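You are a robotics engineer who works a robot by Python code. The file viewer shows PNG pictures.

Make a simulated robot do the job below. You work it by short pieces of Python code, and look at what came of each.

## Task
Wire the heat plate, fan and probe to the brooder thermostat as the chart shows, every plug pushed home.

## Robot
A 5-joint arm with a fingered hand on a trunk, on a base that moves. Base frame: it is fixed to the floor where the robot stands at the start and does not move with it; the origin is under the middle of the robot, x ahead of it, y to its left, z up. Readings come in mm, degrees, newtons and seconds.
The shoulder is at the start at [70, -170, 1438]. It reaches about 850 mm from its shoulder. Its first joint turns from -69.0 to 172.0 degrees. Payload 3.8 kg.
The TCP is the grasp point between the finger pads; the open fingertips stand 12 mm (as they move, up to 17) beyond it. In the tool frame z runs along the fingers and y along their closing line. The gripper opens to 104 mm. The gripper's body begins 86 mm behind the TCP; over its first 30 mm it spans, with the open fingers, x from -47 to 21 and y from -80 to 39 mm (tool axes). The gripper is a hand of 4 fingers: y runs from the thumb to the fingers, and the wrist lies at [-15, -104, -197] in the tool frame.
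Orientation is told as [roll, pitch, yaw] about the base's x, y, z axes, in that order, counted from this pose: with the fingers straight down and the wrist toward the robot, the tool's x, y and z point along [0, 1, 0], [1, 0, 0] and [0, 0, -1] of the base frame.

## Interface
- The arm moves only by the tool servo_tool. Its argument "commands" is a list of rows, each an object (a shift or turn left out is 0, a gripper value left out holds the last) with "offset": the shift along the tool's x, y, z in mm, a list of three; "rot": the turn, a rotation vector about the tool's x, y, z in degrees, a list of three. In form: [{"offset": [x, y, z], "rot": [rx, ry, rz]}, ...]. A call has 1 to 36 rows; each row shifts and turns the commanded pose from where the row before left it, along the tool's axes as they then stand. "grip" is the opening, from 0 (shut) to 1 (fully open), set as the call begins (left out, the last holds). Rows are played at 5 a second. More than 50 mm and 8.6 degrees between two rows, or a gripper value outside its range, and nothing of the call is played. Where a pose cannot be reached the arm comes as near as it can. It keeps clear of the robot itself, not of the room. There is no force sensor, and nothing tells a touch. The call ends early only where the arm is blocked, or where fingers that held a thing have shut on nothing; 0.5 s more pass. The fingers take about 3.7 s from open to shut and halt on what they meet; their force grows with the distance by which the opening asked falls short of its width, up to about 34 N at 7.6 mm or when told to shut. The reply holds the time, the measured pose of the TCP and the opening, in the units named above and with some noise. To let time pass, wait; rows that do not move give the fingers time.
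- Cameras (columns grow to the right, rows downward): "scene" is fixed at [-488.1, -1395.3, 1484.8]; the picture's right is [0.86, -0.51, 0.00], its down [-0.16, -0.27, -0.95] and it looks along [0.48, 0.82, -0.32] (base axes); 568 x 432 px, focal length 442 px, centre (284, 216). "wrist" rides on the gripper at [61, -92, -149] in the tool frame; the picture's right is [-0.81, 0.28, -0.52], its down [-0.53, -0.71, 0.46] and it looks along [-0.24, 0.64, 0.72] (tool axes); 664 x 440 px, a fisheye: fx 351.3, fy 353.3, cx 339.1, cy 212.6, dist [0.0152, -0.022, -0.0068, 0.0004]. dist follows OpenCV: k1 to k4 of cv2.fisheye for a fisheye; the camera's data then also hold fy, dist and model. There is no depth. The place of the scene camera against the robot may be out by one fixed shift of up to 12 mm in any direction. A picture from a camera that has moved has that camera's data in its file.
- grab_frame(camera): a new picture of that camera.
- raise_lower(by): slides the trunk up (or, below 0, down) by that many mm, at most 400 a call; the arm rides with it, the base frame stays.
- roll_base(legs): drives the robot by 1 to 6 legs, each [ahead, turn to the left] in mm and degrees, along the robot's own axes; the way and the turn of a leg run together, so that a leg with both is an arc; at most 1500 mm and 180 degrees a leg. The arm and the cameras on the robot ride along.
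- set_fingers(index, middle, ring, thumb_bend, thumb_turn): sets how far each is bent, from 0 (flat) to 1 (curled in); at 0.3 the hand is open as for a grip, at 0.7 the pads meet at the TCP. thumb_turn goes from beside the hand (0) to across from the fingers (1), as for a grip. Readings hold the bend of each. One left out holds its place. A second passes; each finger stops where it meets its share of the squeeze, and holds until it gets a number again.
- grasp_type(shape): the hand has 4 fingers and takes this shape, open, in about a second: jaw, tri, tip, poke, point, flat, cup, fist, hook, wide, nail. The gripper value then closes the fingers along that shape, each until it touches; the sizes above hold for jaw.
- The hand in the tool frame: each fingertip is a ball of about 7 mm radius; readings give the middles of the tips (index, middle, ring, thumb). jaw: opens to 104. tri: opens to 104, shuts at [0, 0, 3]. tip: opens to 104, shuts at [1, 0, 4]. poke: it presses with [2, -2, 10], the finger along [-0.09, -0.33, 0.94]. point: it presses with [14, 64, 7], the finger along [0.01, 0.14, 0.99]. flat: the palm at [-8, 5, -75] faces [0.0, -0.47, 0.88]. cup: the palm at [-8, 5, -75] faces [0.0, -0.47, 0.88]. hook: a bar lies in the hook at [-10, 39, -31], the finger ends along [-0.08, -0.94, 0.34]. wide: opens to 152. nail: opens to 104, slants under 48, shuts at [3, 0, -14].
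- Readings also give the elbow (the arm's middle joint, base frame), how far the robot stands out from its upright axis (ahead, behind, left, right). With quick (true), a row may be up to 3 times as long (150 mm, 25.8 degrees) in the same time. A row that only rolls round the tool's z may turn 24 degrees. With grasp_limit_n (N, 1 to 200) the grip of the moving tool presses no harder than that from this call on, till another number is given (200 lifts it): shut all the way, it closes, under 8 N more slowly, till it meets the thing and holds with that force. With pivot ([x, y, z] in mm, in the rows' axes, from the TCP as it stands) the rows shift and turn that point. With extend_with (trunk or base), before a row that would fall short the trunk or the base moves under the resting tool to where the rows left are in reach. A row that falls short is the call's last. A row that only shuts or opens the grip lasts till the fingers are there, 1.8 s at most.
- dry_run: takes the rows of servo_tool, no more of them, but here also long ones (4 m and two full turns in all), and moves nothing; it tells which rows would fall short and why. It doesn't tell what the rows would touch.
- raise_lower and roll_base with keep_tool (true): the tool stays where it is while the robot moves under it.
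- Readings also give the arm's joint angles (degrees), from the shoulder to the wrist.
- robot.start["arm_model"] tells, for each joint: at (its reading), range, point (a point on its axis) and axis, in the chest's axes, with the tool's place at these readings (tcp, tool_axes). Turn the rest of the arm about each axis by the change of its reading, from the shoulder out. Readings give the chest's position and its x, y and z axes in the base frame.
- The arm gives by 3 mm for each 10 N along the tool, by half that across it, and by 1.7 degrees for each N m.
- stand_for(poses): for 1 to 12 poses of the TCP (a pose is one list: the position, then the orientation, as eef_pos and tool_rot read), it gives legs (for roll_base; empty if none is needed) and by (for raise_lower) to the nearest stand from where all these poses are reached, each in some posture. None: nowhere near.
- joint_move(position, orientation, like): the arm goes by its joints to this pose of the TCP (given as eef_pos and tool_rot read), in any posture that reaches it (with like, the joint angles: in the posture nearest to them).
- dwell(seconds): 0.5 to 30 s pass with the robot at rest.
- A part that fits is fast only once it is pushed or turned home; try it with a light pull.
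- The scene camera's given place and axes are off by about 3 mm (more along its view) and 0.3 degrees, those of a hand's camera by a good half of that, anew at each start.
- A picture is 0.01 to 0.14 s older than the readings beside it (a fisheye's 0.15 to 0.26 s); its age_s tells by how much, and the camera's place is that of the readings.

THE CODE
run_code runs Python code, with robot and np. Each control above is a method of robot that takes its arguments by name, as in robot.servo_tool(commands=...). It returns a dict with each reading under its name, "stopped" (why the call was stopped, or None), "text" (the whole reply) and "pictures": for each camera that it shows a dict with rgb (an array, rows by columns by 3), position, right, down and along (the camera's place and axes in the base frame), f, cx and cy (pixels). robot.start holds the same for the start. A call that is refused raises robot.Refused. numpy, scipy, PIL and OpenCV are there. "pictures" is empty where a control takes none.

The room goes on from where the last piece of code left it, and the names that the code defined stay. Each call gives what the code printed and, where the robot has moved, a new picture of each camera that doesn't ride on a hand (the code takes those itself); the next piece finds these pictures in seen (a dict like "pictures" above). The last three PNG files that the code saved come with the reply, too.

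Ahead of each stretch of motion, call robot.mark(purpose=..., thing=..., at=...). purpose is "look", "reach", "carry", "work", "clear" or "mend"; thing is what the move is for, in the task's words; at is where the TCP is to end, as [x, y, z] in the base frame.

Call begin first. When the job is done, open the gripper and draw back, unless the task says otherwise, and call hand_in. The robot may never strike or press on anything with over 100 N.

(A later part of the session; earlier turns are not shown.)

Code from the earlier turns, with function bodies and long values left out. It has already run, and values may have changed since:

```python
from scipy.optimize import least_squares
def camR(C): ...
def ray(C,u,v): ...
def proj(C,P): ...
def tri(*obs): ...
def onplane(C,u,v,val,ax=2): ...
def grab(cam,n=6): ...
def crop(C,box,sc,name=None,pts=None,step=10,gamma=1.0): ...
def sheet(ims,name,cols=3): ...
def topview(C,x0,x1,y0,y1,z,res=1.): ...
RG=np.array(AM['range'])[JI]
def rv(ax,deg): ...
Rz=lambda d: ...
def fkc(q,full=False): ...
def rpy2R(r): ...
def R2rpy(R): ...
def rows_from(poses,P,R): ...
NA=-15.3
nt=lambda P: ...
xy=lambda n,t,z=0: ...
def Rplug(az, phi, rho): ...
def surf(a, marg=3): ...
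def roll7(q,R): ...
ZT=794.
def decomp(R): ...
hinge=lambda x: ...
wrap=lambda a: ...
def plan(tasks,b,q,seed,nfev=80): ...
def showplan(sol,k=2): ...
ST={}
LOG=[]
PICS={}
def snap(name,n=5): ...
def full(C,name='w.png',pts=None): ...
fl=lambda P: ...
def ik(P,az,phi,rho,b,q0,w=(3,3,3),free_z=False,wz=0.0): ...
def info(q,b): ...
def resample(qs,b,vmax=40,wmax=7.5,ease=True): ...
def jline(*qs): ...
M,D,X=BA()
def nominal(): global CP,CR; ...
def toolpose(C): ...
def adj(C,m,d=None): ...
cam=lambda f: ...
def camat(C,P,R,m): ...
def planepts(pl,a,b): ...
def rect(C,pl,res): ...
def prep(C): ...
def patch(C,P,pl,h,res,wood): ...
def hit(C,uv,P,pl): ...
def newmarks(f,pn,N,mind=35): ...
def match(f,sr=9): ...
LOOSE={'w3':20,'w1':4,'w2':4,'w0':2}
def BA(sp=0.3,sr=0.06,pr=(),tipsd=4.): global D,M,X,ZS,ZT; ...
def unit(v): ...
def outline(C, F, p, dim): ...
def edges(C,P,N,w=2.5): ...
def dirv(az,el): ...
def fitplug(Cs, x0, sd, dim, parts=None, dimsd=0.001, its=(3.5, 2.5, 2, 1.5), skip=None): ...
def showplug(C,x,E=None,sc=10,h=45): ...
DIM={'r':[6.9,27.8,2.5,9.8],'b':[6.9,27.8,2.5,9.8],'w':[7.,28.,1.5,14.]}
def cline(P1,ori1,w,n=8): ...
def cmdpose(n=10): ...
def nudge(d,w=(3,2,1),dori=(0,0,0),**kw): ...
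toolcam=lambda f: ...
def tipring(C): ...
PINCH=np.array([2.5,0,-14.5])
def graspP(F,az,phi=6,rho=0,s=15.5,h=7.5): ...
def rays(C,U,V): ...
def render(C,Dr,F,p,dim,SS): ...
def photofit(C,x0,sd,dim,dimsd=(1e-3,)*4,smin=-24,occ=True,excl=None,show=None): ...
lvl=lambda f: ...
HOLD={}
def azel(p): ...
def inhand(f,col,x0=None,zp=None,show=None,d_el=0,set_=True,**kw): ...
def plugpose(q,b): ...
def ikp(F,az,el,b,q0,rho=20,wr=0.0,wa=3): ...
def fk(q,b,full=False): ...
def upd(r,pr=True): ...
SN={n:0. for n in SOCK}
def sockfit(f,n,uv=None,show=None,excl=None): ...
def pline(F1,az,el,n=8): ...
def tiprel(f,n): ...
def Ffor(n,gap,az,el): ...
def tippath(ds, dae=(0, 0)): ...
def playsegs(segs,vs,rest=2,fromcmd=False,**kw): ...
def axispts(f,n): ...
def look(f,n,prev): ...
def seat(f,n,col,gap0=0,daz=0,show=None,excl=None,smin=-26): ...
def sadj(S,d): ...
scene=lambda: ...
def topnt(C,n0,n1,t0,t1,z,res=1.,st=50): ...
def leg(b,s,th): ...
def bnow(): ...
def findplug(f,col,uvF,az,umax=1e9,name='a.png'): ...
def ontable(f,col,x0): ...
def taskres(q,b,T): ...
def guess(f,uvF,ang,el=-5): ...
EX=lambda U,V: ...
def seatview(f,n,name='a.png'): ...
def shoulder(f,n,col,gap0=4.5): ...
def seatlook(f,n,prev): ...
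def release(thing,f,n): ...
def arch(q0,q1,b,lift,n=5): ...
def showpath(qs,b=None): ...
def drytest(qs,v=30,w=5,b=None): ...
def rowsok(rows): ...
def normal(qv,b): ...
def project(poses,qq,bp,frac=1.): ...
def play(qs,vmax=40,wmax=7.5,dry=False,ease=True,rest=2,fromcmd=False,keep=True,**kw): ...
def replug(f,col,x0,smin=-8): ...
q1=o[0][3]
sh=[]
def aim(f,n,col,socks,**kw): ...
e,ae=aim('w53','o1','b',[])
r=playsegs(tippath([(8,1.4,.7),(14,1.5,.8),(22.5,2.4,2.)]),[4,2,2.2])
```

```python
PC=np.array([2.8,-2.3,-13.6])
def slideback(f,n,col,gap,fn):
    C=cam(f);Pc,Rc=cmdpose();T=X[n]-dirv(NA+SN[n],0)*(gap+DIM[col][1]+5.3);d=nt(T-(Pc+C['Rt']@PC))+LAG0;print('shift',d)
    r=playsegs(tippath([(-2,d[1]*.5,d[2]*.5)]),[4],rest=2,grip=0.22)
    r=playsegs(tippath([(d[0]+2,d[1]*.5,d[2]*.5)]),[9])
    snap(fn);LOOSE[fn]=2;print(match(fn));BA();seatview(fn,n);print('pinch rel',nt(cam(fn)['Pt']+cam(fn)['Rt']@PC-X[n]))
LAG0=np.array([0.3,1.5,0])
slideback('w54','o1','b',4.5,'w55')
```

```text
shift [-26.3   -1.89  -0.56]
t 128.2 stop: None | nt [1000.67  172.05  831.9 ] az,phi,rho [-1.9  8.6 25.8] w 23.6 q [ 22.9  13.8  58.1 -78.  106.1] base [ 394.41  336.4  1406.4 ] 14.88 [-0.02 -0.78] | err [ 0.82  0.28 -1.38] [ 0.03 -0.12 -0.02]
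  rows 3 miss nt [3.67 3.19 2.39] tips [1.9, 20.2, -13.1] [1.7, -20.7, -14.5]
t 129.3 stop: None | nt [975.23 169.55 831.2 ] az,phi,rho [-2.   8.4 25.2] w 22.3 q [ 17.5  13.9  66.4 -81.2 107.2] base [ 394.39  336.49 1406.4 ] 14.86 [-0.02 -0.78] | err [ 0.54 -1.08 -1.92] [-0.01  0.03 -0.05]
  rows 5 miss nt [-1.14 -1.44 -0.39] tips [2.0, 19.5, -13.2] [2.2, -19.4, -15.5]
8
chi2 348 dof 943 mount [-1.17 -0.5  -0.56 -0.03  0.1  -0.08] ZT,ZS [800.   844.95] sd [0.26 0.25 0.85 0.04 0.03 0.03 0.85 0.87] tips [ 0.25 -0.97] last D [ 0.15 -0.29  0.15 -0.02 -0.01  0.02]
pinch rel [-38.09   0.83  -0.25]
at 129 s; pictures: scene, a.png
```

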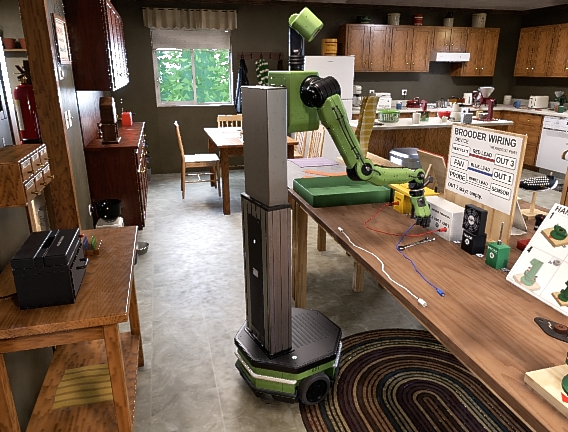

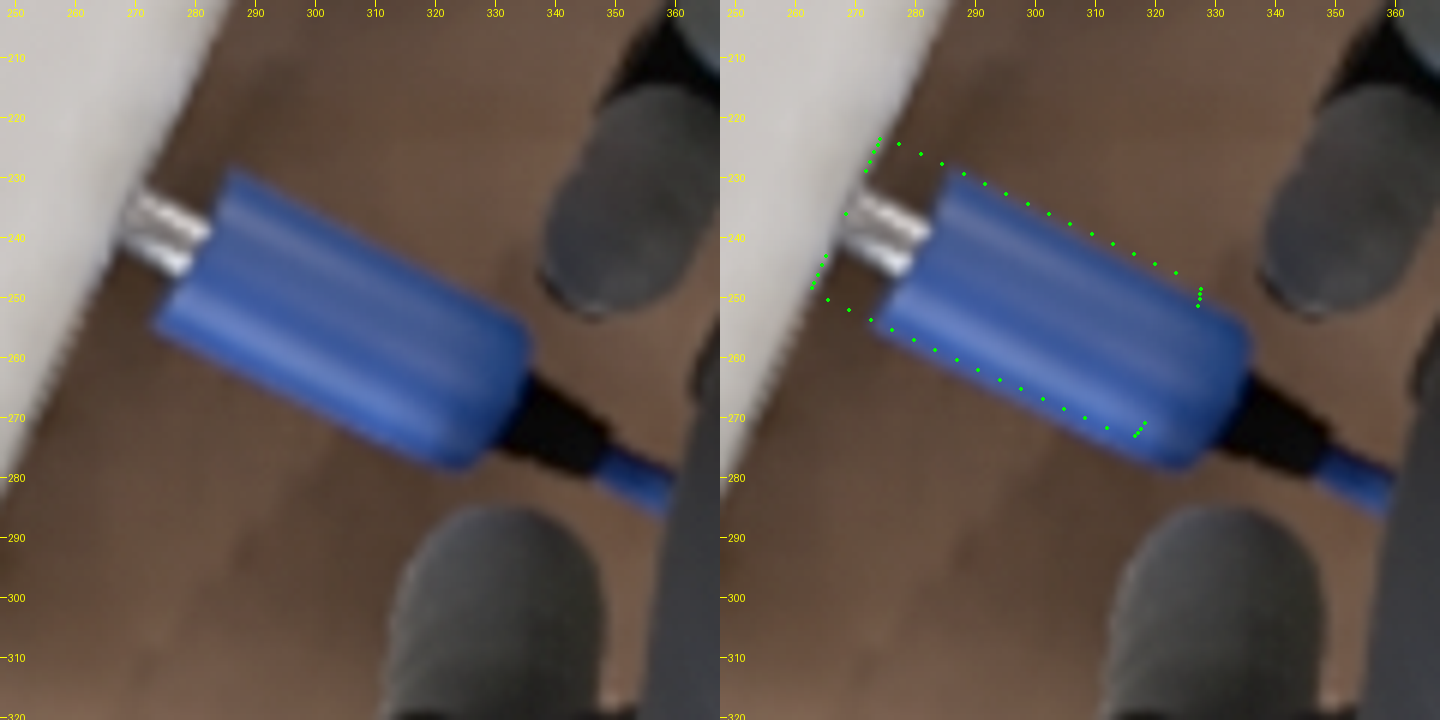

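```python
r=playsegs(tippath([(-.5,-.6,.4)]),[7],rest=3,grip=0,grasp_limit_n=13)
snap('w56');match('w56');BA()
r=playsegs(tippath([(15.5,3.,5.)]),[2.5])
lag=seatlook('w57','o1','w56')
```

```text
t 130.6 stop: None | nt [975.05 169.81 832.1 ] az,phi,rho [-2.   8.4 25.1] w 4.7 q [ 17.5  14.   66.3 -81.1 107.2] base [ 394.1   336.41 1406.4 ] 14.86 [-0.02 -0.79] | err [ 0.82  0.53 -0.88] [-0.01  0.07 -0.02]
  rows 4 miss nt [0.32 0.88 0.5 ] tips [3.6, 6.8, -13.9] [2.6, -11.7, -14.6]
chi2 350 dof 959 mount [-1.17 -0.5  -0.54 -0.03  0.1  -0.08] ZT,ZS [799.99 844.94] sd [0.25 0.25 0.85 0.04 0.03 0.03 0.85 0.87] tips [ 0.27 -0.98] last D [ 0.1  -0.03 -0.14  0.02 -0.02  0.02]
t 132.5 stop: None | nt [979.54 170.83 833.9 ] az,phi,rho [-2.6  7.7 25.3] w 0.1 q [ 19.6  13.8  63.5 -81.1 107.1] base [ 390.86  335.74 1406.2 ] 14.85 [-0.03 -0.95] | err [-0.34  0.39 -1.32] [-0.03  0.14  0.17]
  rows 9 miss nt [-11.01  -2.07  -3.23] tips [4.4, 5.7, -13.0] [0.7, -10.2, -16.2]
7
chi2 353 dof 973 mount [-1.2  -0.48 -0.57 -0.03  0.1  -0.08] ZT,ZS [800.01 844.96] sd [0.25 0.24 0.85 0.04 0.03 0.03 0.85 0.87] tips [ 0.2  -0.97] last D [-0.22  0.2  -0.12  0.03 -0.01 -0.05]
lag [11.15  2.13  2.84] pinch rel [-33.81   1.97   2.63]
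at 133 s; pictures: scene, a.png
```

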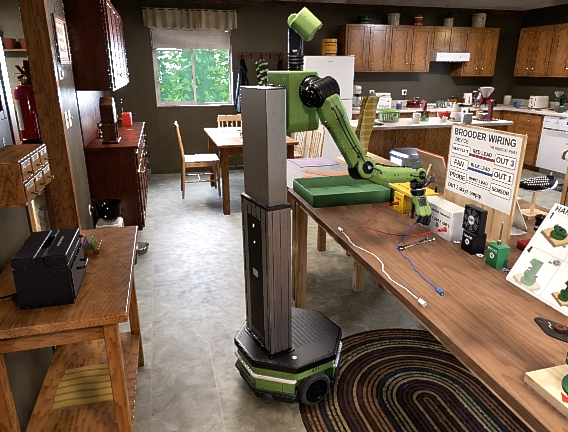

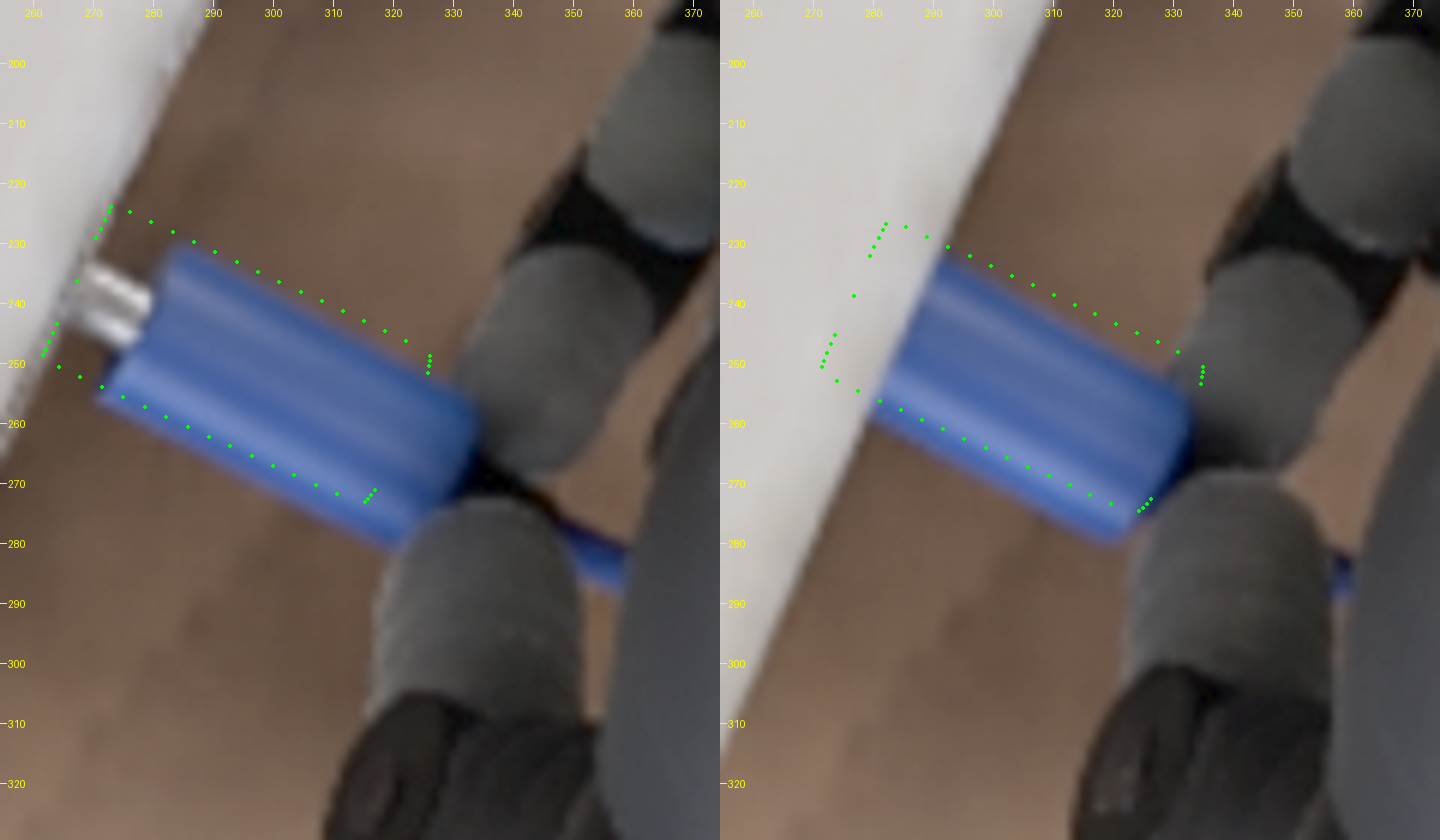

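```python
r=playsegs(tippath([(0,-2.2,-1.8),(-lag[0]-3.5,-lag[1]-1.5,-lag[2]-2)]),[3,4])
lag=seatlook('w58','o1','w57')
```

```text
t 134.4 stop: None | nt [976.57 169.19 832.4 ] az,phi,rho [-2.1  8.6 25.2] w 0.1 q [ 17.9  14.1  65.8 -80.8 107.3] base [ 394.29  337.61 1404.8 ] 14.86 [-0.01 -0.79] | err [-1.02  0.01  0.3 ] [ 0.09  0.09 -0.03]
  rows 7 miss nt [11.68  2.08  3.36] tips [4.3, 5.3, -12.5] [3.1, -11.2, -15.5]
8
chi2 358 dof 989 mount [-1.17 -0.5  -0.5  -0.03  0.1  -0.08] ZT,ZS [799.95 844.9 ] sd [0.25 0.24 0.85 0.04 0.03 0.03 0.85 0.87] tips [ 0.31 -1.  ] last D [ 0.38 -0.26  0.03 -0.01 -0.    0.04]
lag [-1.24  0.64 -0.49] pinch rel [-36.15  -0.11   0.97]
at 134 s; pictures: scene, a.png
```

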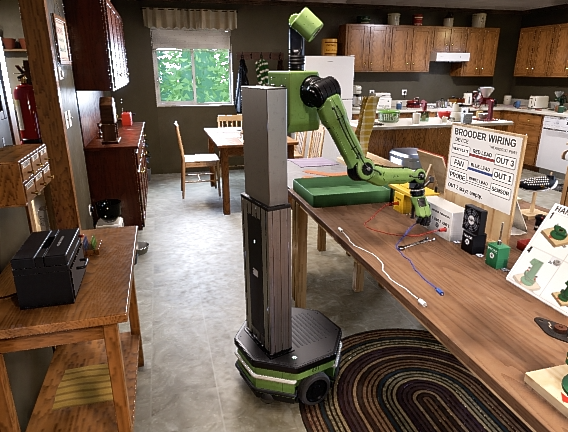

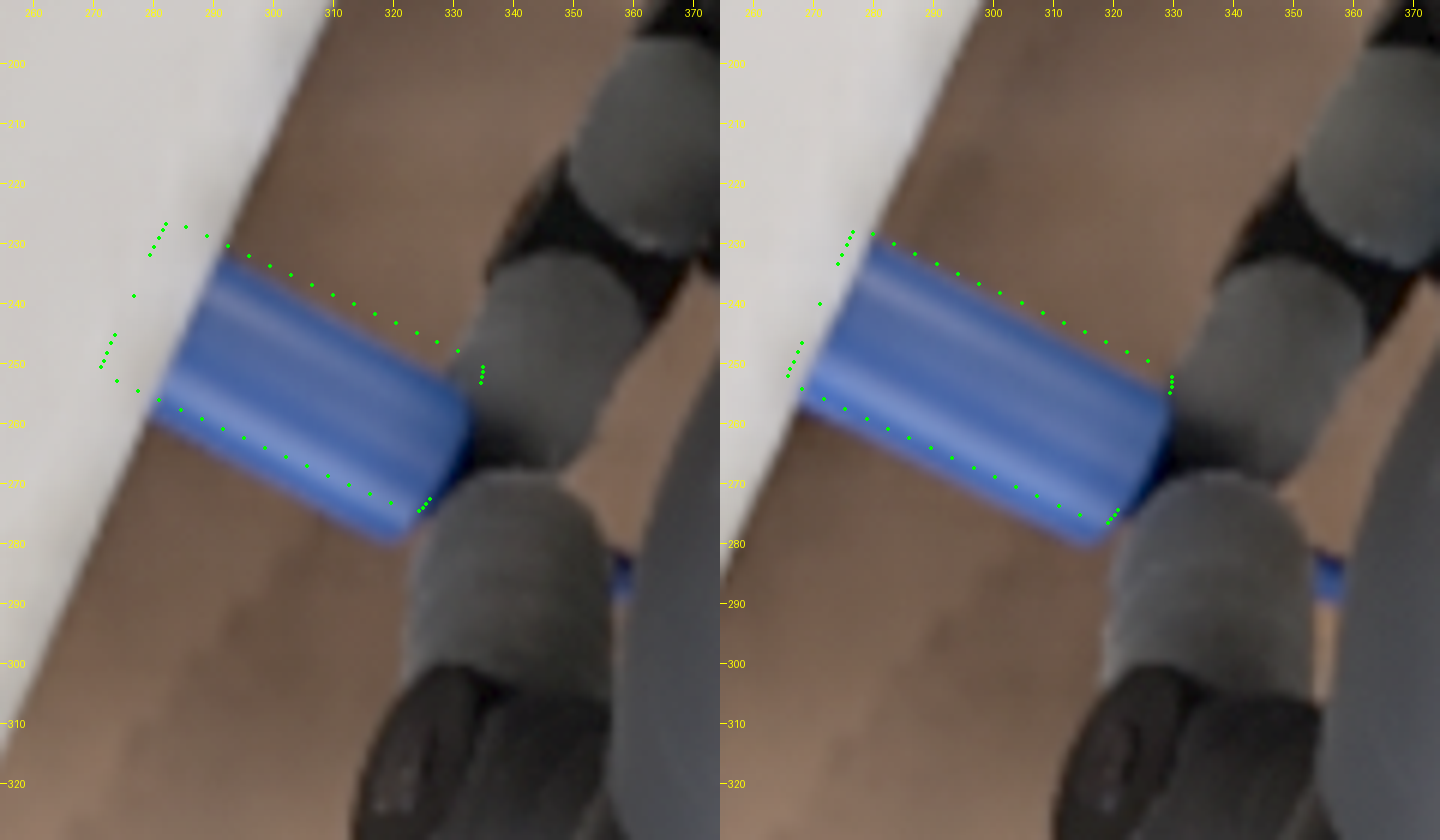

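```python
LOOSE['w59']=4
release('blue plug in OUT 1','w59','o1');full(cam('w59'))
S=scene();topnt(S,580,1040,-600,520,ZT+5,.75,50).save('b.png')
```

```text
t 135.4 stop: None | nt [975.65 170.28 830.5 ] az,phi,rho [-2.1  8.5 25.2] w 25.6 q [ 17.8  14.   65.7 -80.8 107.3] base [ 394.24  337.8  1404.7 ] 14.87 [-0.02 -0.78] | err [-0.19  0.06  0.05] [ 0.03 -0.02 -0.  ]
t 138.1 stop: None | nt [941.52 176.81 877.3 ] az,phi,rho [-2.2  8.5 24.3] w 26.1 q [ 11.   14.4  84.8 -93.4 108.9] base [ 394.14  337.77 1404.7 ] 14.86 [-0.02 -0.79] | err [-0.92 -0.74  1.19] [-0.11  0.13  0.02]
  rows 9 miss nt [ 0.87 -1.3   1.85] tips [2.3, 21.4, -14.2] [4.2, -21.4, -14.8]
10
chi2 363 dof 1009 mount [-1.14 -0.48 -0.49 -0.03  0.11 -0.08] ZT,ZS [799.96 844.91] sd [0.25 0.24 0.85 0.04 0.03 0.03 0.85 0.87] tips [ 0.33 -0.96] last D [ 0.91 -0.23 -0.92  0.06  0.09 -0.  ]
at 138 s; pictures: scene, a.png, w.png, b.png
```

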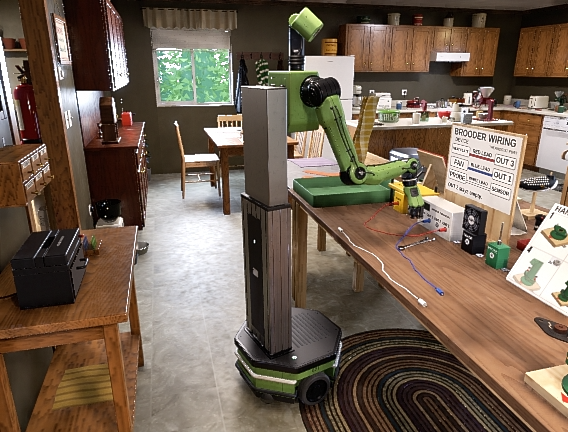

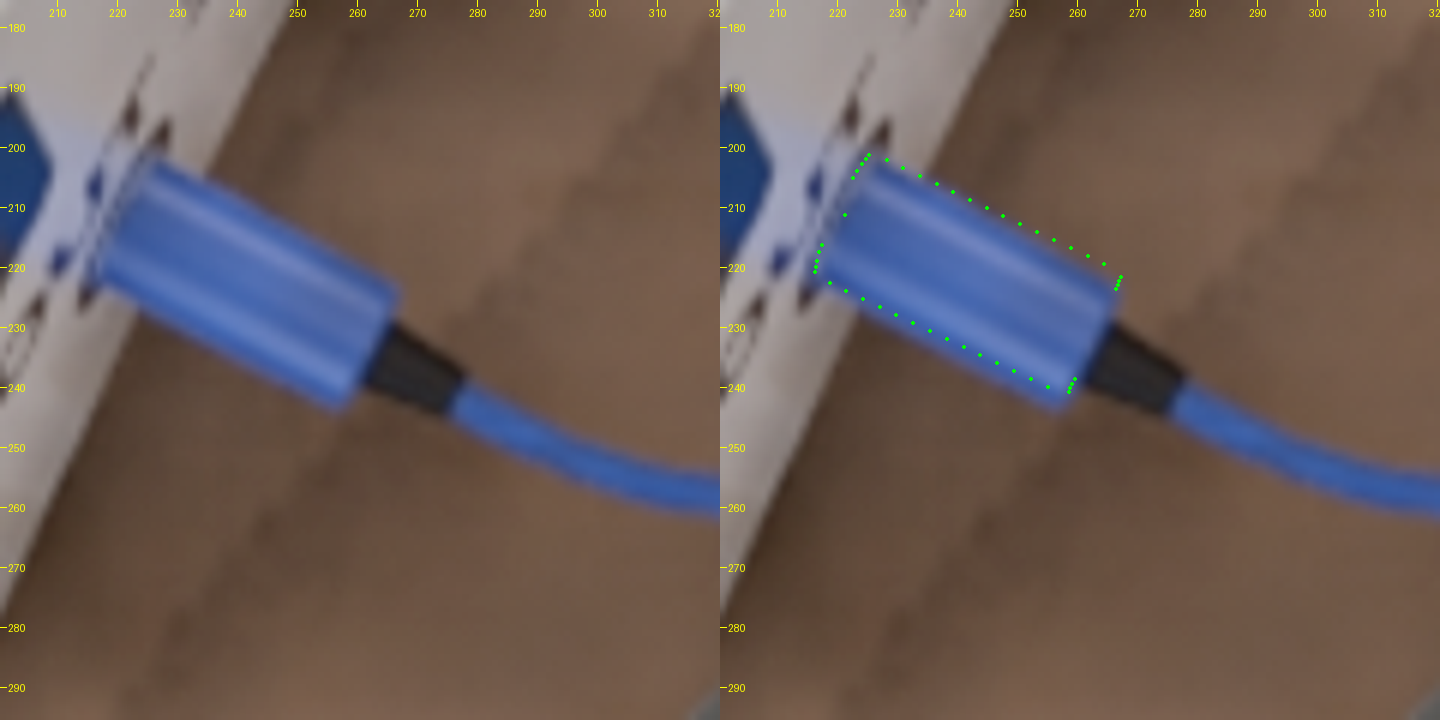

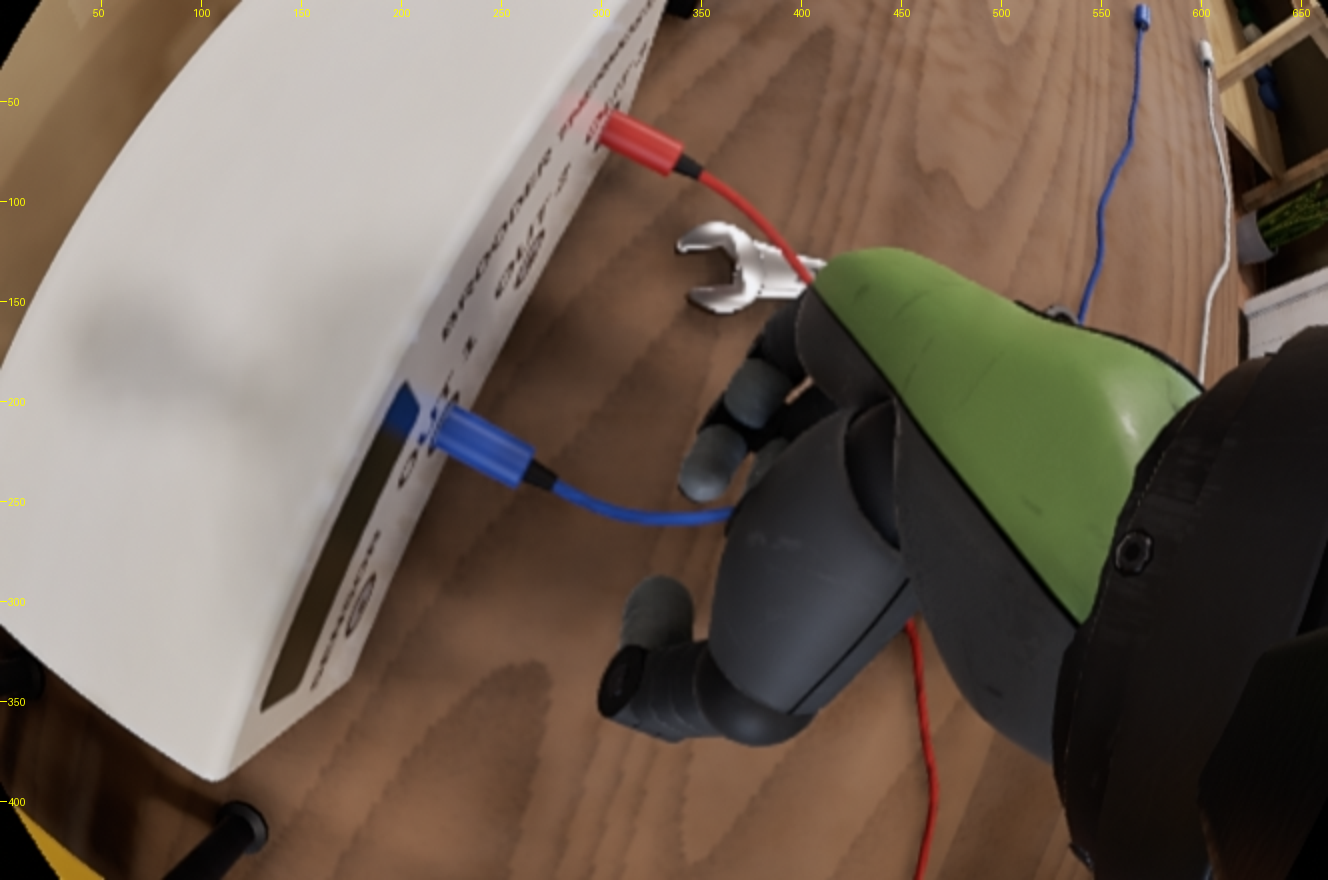

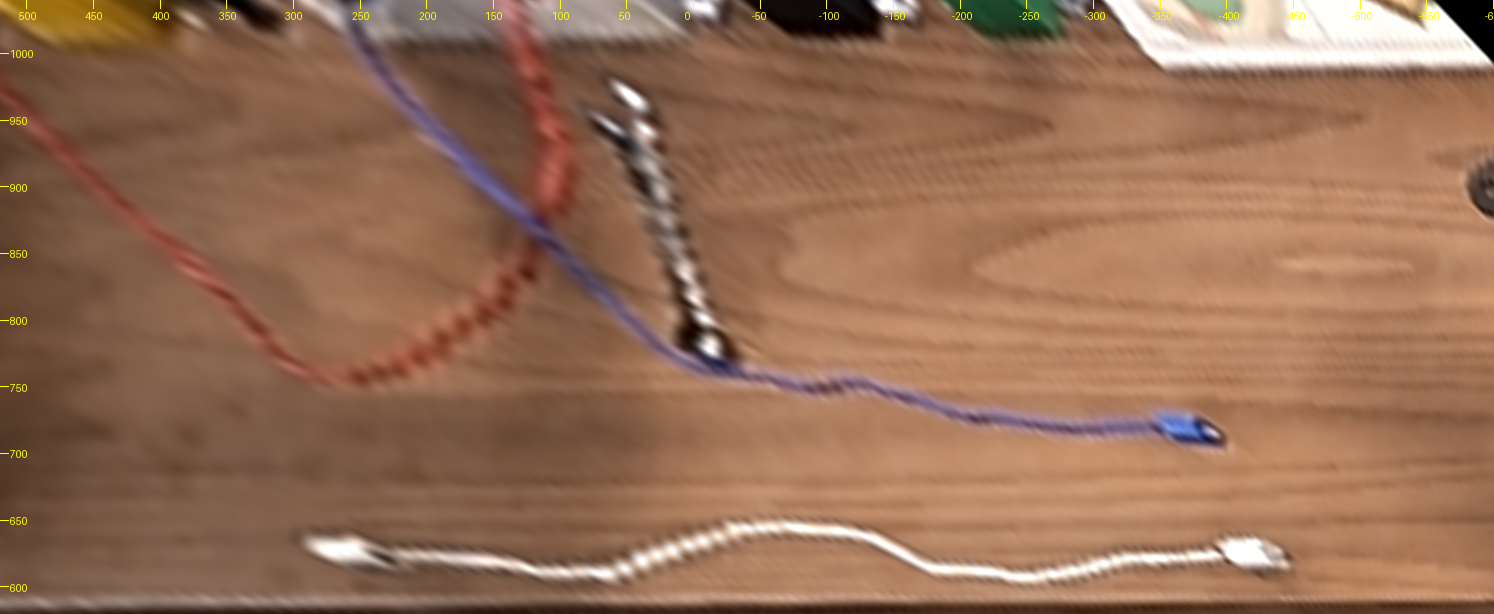

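```python
print(RG, PINCH, PC, LAG0, HOLD)
print(list(PICS)[-5:])
S=scene();crop(S,(150,100,500,400),3,'s.png',step=50)
full(cam(list(PICS)[-1]),'w.png')
topnt(S,560,1100,-600,600,ZT,1.).save('t.png')
```

```text
[[ -66.  170.]
 [ -23.  147.]
 [   2.  144.]
 [-115.  115.]
 [-172.  172.]] [  2.5   0.  -14.5] [  2.8  -2.3 -13.6] [0.3 1.5 0. ] {'x': array([16.4 ,  2.84, 12.19,  2.26, -8.11]), 'zp': np.float64(14.12753064421409), 'F': array([ 16.4 ,  -2.84, -12.19]), 'p': array([ 0.99, -0.04,  0.14]), 'col': 'b'}
['w55', 'w56', 'w57', 'w58', 'w59']
at 138 s; pictures: s.png, w.png, t.png
```

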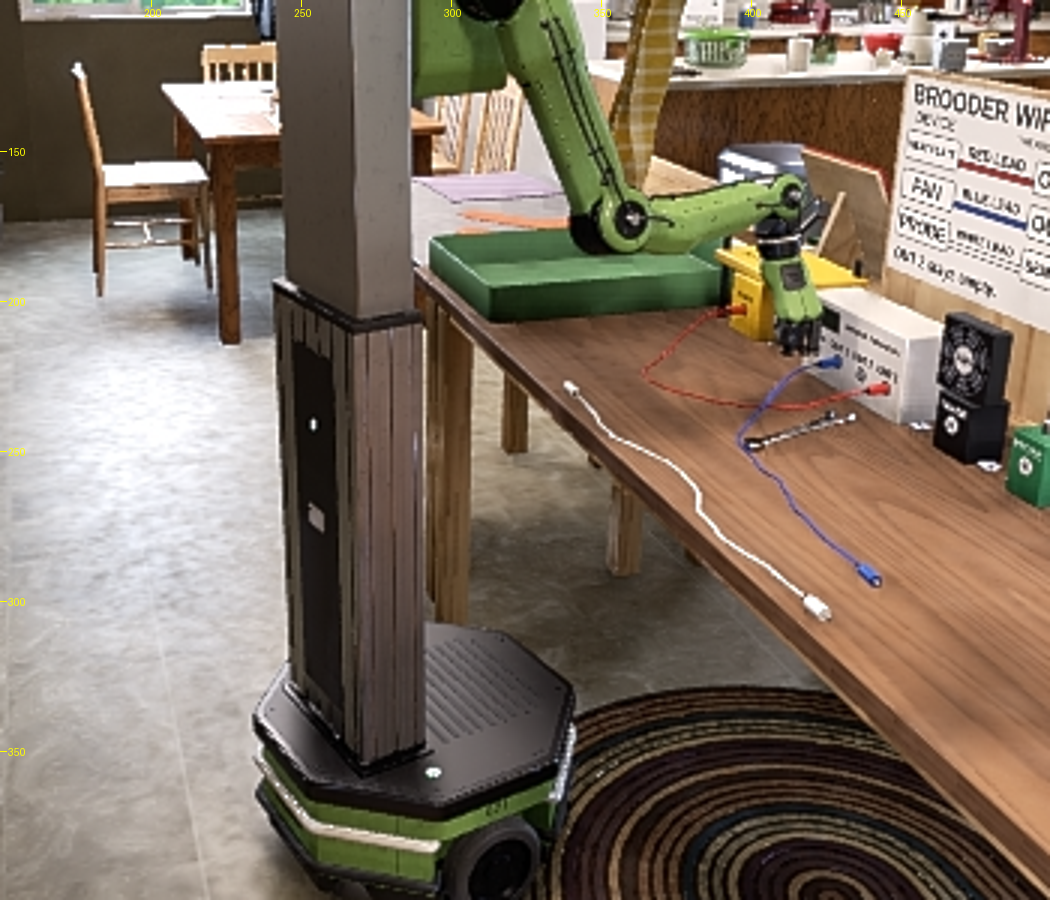

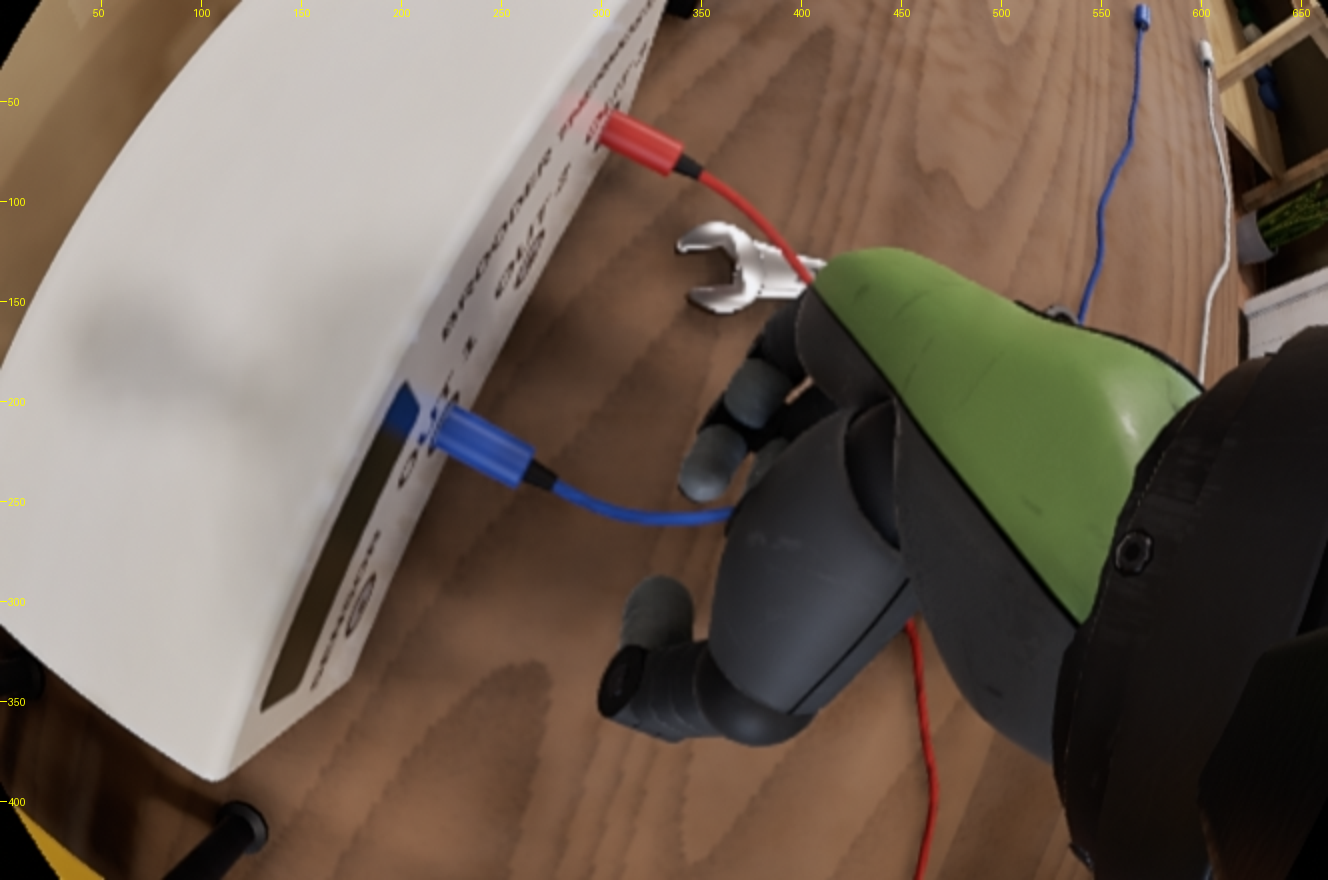

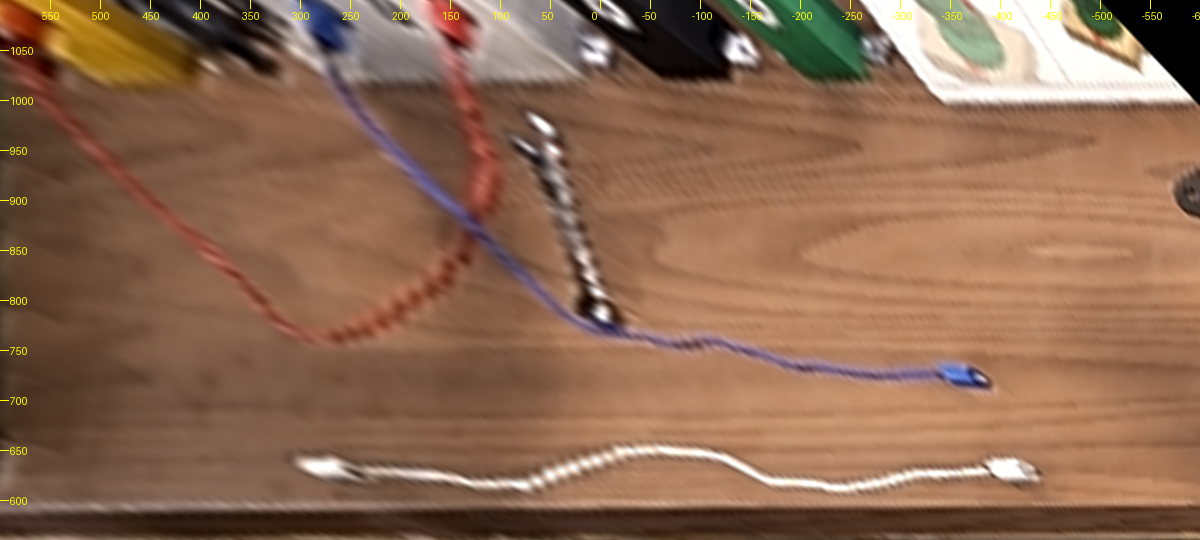

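```python
import time
t0=time.time()
tasksA=[('bR','g',719,-372,-95,12),('fan','i',985,-100,2,10),('wR','g',623,-422,-91,12),('probe','i',985,-240,2,10),('wL','g',622,251,90,12),('sens','i',985,225,2,10)]
solA=[plan(tasksA[:4],bnow(),ST['q'],s,60) for s in range(3)]
oA=showplan(solA);print(time.time()-t0)
print({k:v for k,v in ST['r'].items() if k not in ('text','pictures')})
```

```text
[np.float64(49.2), np.float64(49.5), np.float64(51.4)]
49.21554406202079
  bR [ 37.83 -22.98] [ 446.43  343.16 1149.62] -8 [  43.61   48.01   36.05 -109.5   137.76] [-94.44  12.63   1.93]
  fan [-83.1   10.27] [ 363.55  347.56 1212.4 ] 2 [ 39.7   28.15  61.14 -89.01  78.43] [ 2.01 10.03 12.52]
  wR [ 81.11 -16.8 ] [ 443.89  338.69 1148.54] -15 [  40.06   49.85   39.19 -105.57  128.42] [-90.81  12.22   0.65]
  probe [-1.28  6.45] [ 442.63  338.94 1197.6 ] -8 [ 41.91  29.86  57.87 -82.1   67.01] [ 1.94 10.02  8.  ]
51.38009059251947
  bR [ 37.16 -23.05] [ 445.77  343.09 1149.61] -8 [  43.7    47.91   36.09 -109.47  137.8 ] [-94.44  12.63   2.08]
  fan [-28.89   2.34] [ 417.1   346.66 1251.53] -6 [ 35.28  21.08  65.94 -88.39  76.33] [ 2.   10.01 16.41]
  wR [28.98 -8.63] [ 445.59  341.51 1146.97] -15 [  40.19   50.27   38.73 -105.23  128.12] [-90.76  12.31   0.6 ]
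  probe [-3.33  6.15] [ 442.33  342.18 1193.72] -8 [ 42.65  29.96  57.27 -82.07  66.45] [ 2.   10.02  8.  ]
1.0070445537567139
{'stopped': None, 't': 138.1, 'eef_pos': [954.8, -77.9, 877.3], 'tool_rot': [8.5, 24.3, -107.5], 'gripper_width': 26.1, 'shape': 'nail', 'bend': [0.71, 0.93, 0.95, 0.5, 1.0], 'fingertips': [[2.3, 21.4, -14.2], [-8.9, -4.7, -46.6], [-24.9, -7.3, -54.6], [4.2, -21.4, -14.8]], 'joint angles': [11.0, 14.4, 0.0, 84.8, 0.0, -93.4, 108.9], 'elbow': [646.7, -35.1, 1082.7], "joints allow a turn about the tool's z of": [0.0, 0.0], 'trunk travel left (down, up)': [-855.0, 85.0], 'robot x, y, heading': [484.4, 221.0, -0.5], 'stands out': [531.0, 275.0, 309.0, 366.0], 'chest position': [469.3, 221.8, 1404.7], 'chest axes': [[0.9999, -0.0076, 0.0137], [0.0076, 1.0, -0.0003], [-0.0137, 0.0004, 0.9999]]}
at 138 s; pictures: none, as the robot has not moved
```

```python
def plan2(tasks,nl,b,q,seed,nfev=100):
    rg=np.random.default_rng(seed);off=np.r_[0,np.cumsum([6+2*k for k in nl])]
    def res(x,ret=False):
        bb=np.array(b,float);qq=np.array(q,float);r=[];out=[]
        for i,T in enumerate(tasks):
            v=x[off[i]:off[i+1]];b2=bb.copy();lg=[]
            for k in range(nl[i]):
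                s,th=v[6+2*k]*5,v[7+2*k];b2=leg(b2,s,th);r+=[s/100,th/20,hinge(nt([b2[0],b2[1],0])[0]-440)*.3];lg.append([s,th])
            b2[3]=v[5]*5
            r+=taskres(v[:5],b2,T)+[(b2[3]-bb[3])/100]+list((v[:5]-qq)/[50,50,50,50,150])
            bb=b2;qq=v[:5];out.append((T[0],lg,b2,qq))
        return out if ret else np.array(r)
    x0=[]
    for i,T in enumerate(tasks):
        qi=[30,25,50,-80,100] if T[1]=='i' else ([[-20,50,90,-40,60],[30,10,60,-60,0]][rg.integers(2)] if T[4]>0 else [20,30,50,-90,150])
        x0+=list(qi+rg.normal(size=5)*10)+[1330/5]+list(np.ravel([[rg.normal()*30,rg.normal()*25] for k in range(nl[i])]))
    s=least_squares(res,x0,max_nfev=nfev)
    return s.cost,res(s.x,True)
def showplan(sol,k=2):
    sol=sorted(sol,key=lambda s:s[0]);print([float(round(s[0],1)) for s in sol]);last=-1
    for c,o in sol:
        if c-last<0.5: continue
        last=c;print(round(c,1));k-=1
        for nm,lg,b,q in o: print(' ',nm,np.round(lg).tolist(),nt([b[0],b[1],b[3]]).round(),round(b[2]-NA),q.round(),np.array(decomp(fk(q,b)[1])).round(1))
        if k==0: break
    return sol[0][1]
t0=time.time()
oA=showplan([plan2(tasksA,[2,1,1,1,2,2],bnow(),ST['q'],s,60) for s in range(8)],3)
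tasksB=[tasksA[i] for i in (0,1,4,5)]+[('wR','g',660,-300,-100,12),tasksA[3]]
oB=showplan([plan2(tasksB,[2,1,2,2,1,1],bnow(),ST['q'],s,60) for s in range(8)],2)
print(time.time()-t0)
print([(n,np.round(L['q']).tolist(),nt(L['P']).round().tolist(),nt(L['b'][[0,1,3]]).round().tolist(),round(L['b'][2]-NA)) for n,L in enumerate(LOG) if L['P'][2]<796][::2])
```

```text
[23.5, 23.5, 23.5, 23.5, 23.5, 23.5, 23.6, 412.2]
23.5
  bR [[-247.0, -28.0], [283.0, 2.0]] [ 442.  278. 1246.] -11 [  36.   37.   39. -107.  147.] [-94.8  12.2   0.9]
  fan [[-41.0, 5.0]] [ 401.  284. 1274.] -6 [ 36.  15.  63. -88.  79.] [ 2.  10.  22.5]
  wR [[40.0, -12.0]] [ 440.  276. 1239.] -18 [  31.   40.   47. -105.  138.] [-91.  12.   0.]
  probe [[0.0, 8.0]] [ 440.  276. 1233.] -10 [ 39.  23.  62. -85.  70.] [ 2.  10.  13.6]
  wL [[-123.0, 5.0], [-95.0, 16.0]] [ 224.  287. 1329.] 11 [-19.  -5. 112. -54.  12.] [90. 12.  0.]
  sens [[58.0, 8.0], [59.0, 8.0]] [ 333.  325. 1350.] 27 [ 24.  20.  66. -88. 112.] [ 2.  10.  21.1]
412.2
  bR [[-251.0, -29.0], [288.0, 3.0]] [ 442.  277. 1248.] -11 [  36.   37.   39. -107.  147.] [-94.8  12.1   0.9]
  fan [[-43.0, 5.0]] [ 399.  283. 1274.] -6 [ 37.  15.  63. -88.  79.] [ 2.  10.  22.5]
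  wR [[42.0, -12.0]] [ 440.  274. 1241.] -18 [  30.   39.   47. -105.  138.] [-91.  12.   0.]
  probe [[1.0, 7.0]] [ 441.  274. 1226.] -11 [ 40.  22.  61. -86.  69.] [ 2.  10.  14.9]
  wL [[1.0, -78.0], [-197.0, -4.0]] [ 443.  471. 1475.] -92 [ -3. -30.  50. -58. -87.] [90.3 12.   6.6]
  sens [[-60.0, 44.0], [19.0, 46.0]] [ 440.  518. 1398.] -2 [ 23.  11.  62. -76.  88.] [ 2.  10.  26.4]
[27.2, 27.3, 27.4, 27.6, 27.6, 27.7, 29.4, 31.3]
27.2
  bR [[-232.0, -26.0], [268.0, 1.0]] [ 442.  282. 1241.] -11 [  37.   38.   39. -107.  147.] [-94.8  12.2   1. ]
  fan [[-40.0, 7.0]] [ 402.  287. 1300.] -3 [ 33.  17.  62. -84.  81.] [ 2.  10.  20.2]
  wL [[-97.0, 3.0], [-75.0, 12.0]] [ 230.  284. 1367.] 11 [-19.  -5. 104. -46.  12.] [90.  12.   0.1]
  sens [[78.0, -5.0], [42.0, 14.0]] [ 348.  305. 1345.] 20 [ 26.  12.  67. -88. 109.] [ 2. 10. 28.]
  wR [[94.0, -37.0]] [ 440.  308. 1315.] -17 [  29.   30.   44. -105.  155.] [-100.    12.     0.1]
  probe [[0.0, 9.0]] [ 440.  307. 1213.] -8 [ 39.  27.  61. -84.  69.] [ 2. 10. 10.]
27.7
  bR [[-207.0, -26.0], [243.0, 1.0]] [ 442.  288. 1233.] -11 [  37.   39.   39. -107.  146.] [-94.8  12.2   1.1]
  fan [[-43.0, 6.0]] [ 400.  294. 1272.] -5 [ 35.  17.  64. -88.  80.] [ 2.  10.  20.5]
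  wL [[-85.0, 4.0], [-41.0, 13.0]] [ 274.  294. 1326.] 12 [-29.  -5. 118. -51.  12.] [90.  12.1  0.1]
  sens [[54.0, -3.0], [29.0, 10.0]] [ 355.  311. 1348.] 19 [ 25.  12.  68. -88. 108.] [ 2. 10. 28.]
  wR [[86.0, -36.0]] [ 440.  313. 1310.] -17 [  29.   30.   43. -105.  154.] [-100.    12.     0.1]
  probe [[0.0, 9.0]] [ 440.  313. 1212.] -8 [ 39.  28.  61. -84.  69.] [ 2. 10.  9.]
25.33787488937378
[(13, [-16.0, 36.0, 111.0, -77.0, 80.0], [708.0, 176.0, 792.0], [154.0, 104.0, 1276.0], 54), (15, [-15.0, 36.0, 110.0, -76.0, 80.0], [710.0, 178.0, 793.0], [155.0, 104.0, 1277.0], 54), (49, [29.0, 18.0, 39.0, -105.0, 167.0], [698.0, -105.0, 795.0], [374.0, 350.0, 1372.0], -10), (74, [-50.0, 54.0, 89.0, -3.0, 77.0], [680.0, -56.0, 794.0], [327.0, 318.0, 1361.0], 17)]
at 138 s; pictures: none, as the robot has not moved
```

```python
for tb in (280,250,220,190):
    for nb in (440,):
        b0=np.r_[xy(nb,tb,0)[:2],NA-12,1280]
        c,o=plan2(tasksA[:4],[1,1,1,1],b0,np.array([30,30,45,-100,150.]),0)
        print(tb,round(c,1))
        for nm,lg,b,q in o: print('   ',nm,np.round(lg).tolist(),nt([b[0],b[1],b[3]]).round(),round(b[2]-NA),q.round(),np.array(decomp(fk(q,b)[1])).round(1))
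C=cam('w59');crop(C,(550,0,630,60),10,'a.png',gamma=.8)
u=proj(S,xy(719,-372,807));crop(S,(u[0]-30,u[1]-20,u[0]+20,u[1]+25),16,'b.png')
```

```text
280 8.2
    bR [[1.0, 1.0]] [ 441.  280. 1244.] -11 [  36.   38.   39. -107.  147.] [-94.8  12.2   0.8]
    fan [[-43.0, 5.0]] [ 399.  286. 1271.] -6 [ 37.  15.  62. -88.  79.] [ 2.  10.  22.5]
    wR [[43.0, -12.0]] [ 440.  277. 1238.] -18 [  31.   40.   47. -105.  138.] [-91.  12.   0.]
    probe [[0.0, 7.0]] [ 440.  277. 1217.] -11 [ 41.  22.  62. -87.  69.] [ 2.  10.  14.8]
250 4.1
    bR [[0.0, 1.0]] [ 440.  250. 1279.] -11 [  33.   34.   40. -106.  151.] [-94.9  12.1   0.3]
    fan [[-32.0, 7.0]] [ 409.  254. 1297.] -4 [ 32.  14.  67. -88.  82.] [ 2. 10. 23.]
    wR [[25.0, -14.0]] [ 433.  249. 1267.] -18 [  28.   37.   49. -105.  141.] [-91.  12.   0.]
    probe [[7.0, 5.0]] [ 440.  248. 1234.] -13 [ 40.  18.  62. -88.  70.] [ 2.  10.  18.1]
220 3.0
    bR [[0.0, 1.0]] [ 440.  220. 1307.] -11 [  30.   31.   42. -105.  154.] [-95.   12.    0.2]
    fan [[-30.0, 9.0]] [ 411.  223. 1313.] -2 [ 28.  14.  70. -88.  86.] [ 2.  10.  23.5]
    wR [[8.0, -15.0]] [ 418.  222. 1292.] -17 [  25.   34.   50. -105.  145.] [-91.  12.  -0.]
    probe [[22.0, 5.0]] [ 440.  217. 1272.] -11 [ 37.  17.  62. -85.  73.] [ 2.  10.  19.5]
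190 2.5
    bR [[0.0, 1.0]] [ 440.  190. 1331.] -11 [  27.   28.   45. -105.  158.] [-95.   12.    0.1]
    fan [[-25.0, 12.0]] [ 415.  192. 1329.] 1 [ 24.  14.  72. -88.  89.] [ 2. 10. 24.]
    wR [[-3.0, -16.0]] [ 413.  193. 1325.] -16 [  22.   31.   50. -103.  149.] [-91.  12.  -0.]
    probe [[26.0, 7.0]] [ 438.  187. 1307.] -9 [ 33.  16.  62. -82.  77.] [ 2.  10.  20.1]
at 138 s; pictures: a.png, b.png
```

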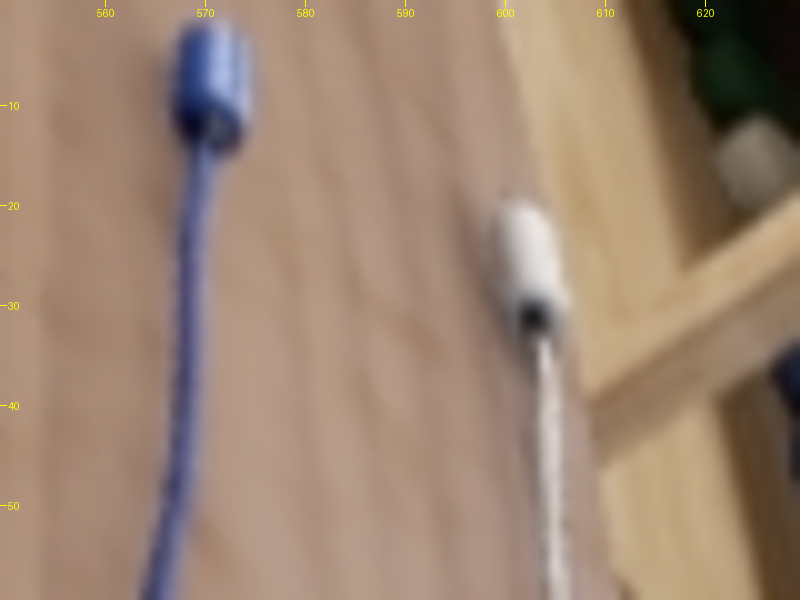

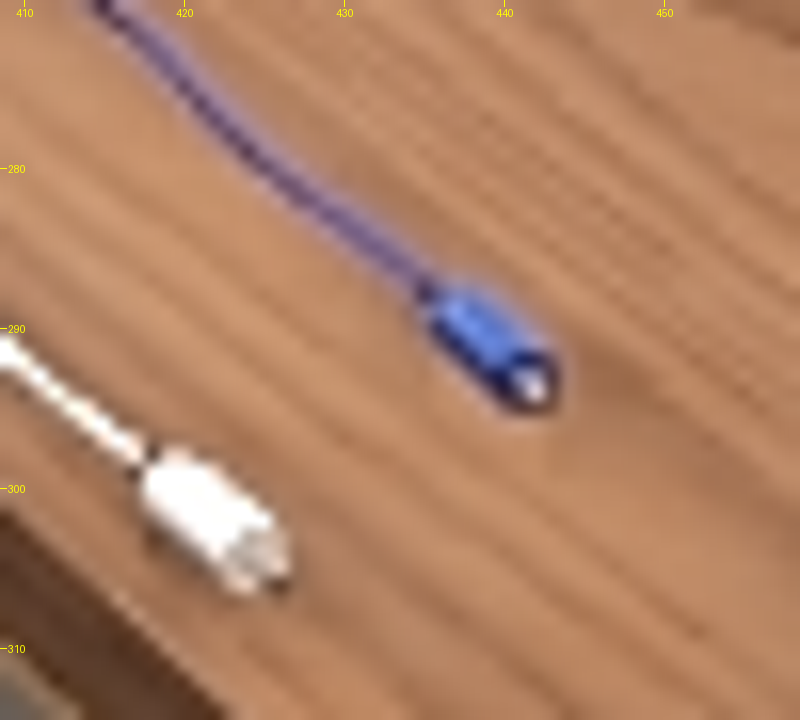

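```python
def twoleg(goal,x0):
    b=bnow()
    def res(x):
        b1=leg(b,x[0],x[1]);b2=leg(b1,x[2],x[3]);e=nt([b2[0],b2[1],0])[:2]-goal[:2]
        return np.r_[e,(b2[2]-NA-goal[2])*5,x[0]/100,x[1]/20,x[2]/100,x[3]/20]
    return least_squares(res,x0).x
x=twoleg(np.array([436,240,-11.]),[-200,-40,250,10]);print(x)
b=bnow();pts=[]
for lg in (x[:2],x[2:]):
    for s in np.linspace(0,1,6)[1:]:
        bb=leg(b,*(lg*s));print(nt([bb[0],bb[1],0]).round(),round(bb[2]-NA),'hand',nt(fk(ST['q'],bb)[0]).round())
        pts+=[[bb[0]+320*np.cos(a),bb[1]+320*np.sin(a),0] for a in np.linspace(0,6.28,40)]
    b=bb
full(S,'s.png',pts=proj(S,np.array(pts)))
```

```text
[-400.83  -38.26  440.09   12.4 ]
[330. 326.   0.] 7 hand [845.  93. 867.]
[250. 321.   0.] -1 hand [729.  22. 867.]
[170. 327.   0.] -8 hand [605. -33. 867.]
[ 92. 344.   0.] -16 hand [475. -71. 867.]
[ 17. 371.   0.] -23 hand [341. -92. 867.]
[ 98. 337.   0.] -21 hand [ 442. -110.  867.]
[181. 308.   0.] -19 hand [ 544. -125.  867.]
[265. 282.   0.] -16 hand [ 646. -135.  867.]
[350. 259.   0.] -14 hand [ 749. -140.  867.]
[436. 240.   0.] -11 hand [ 852. -142.  867.]
at 138 s; pictures: s.png
```

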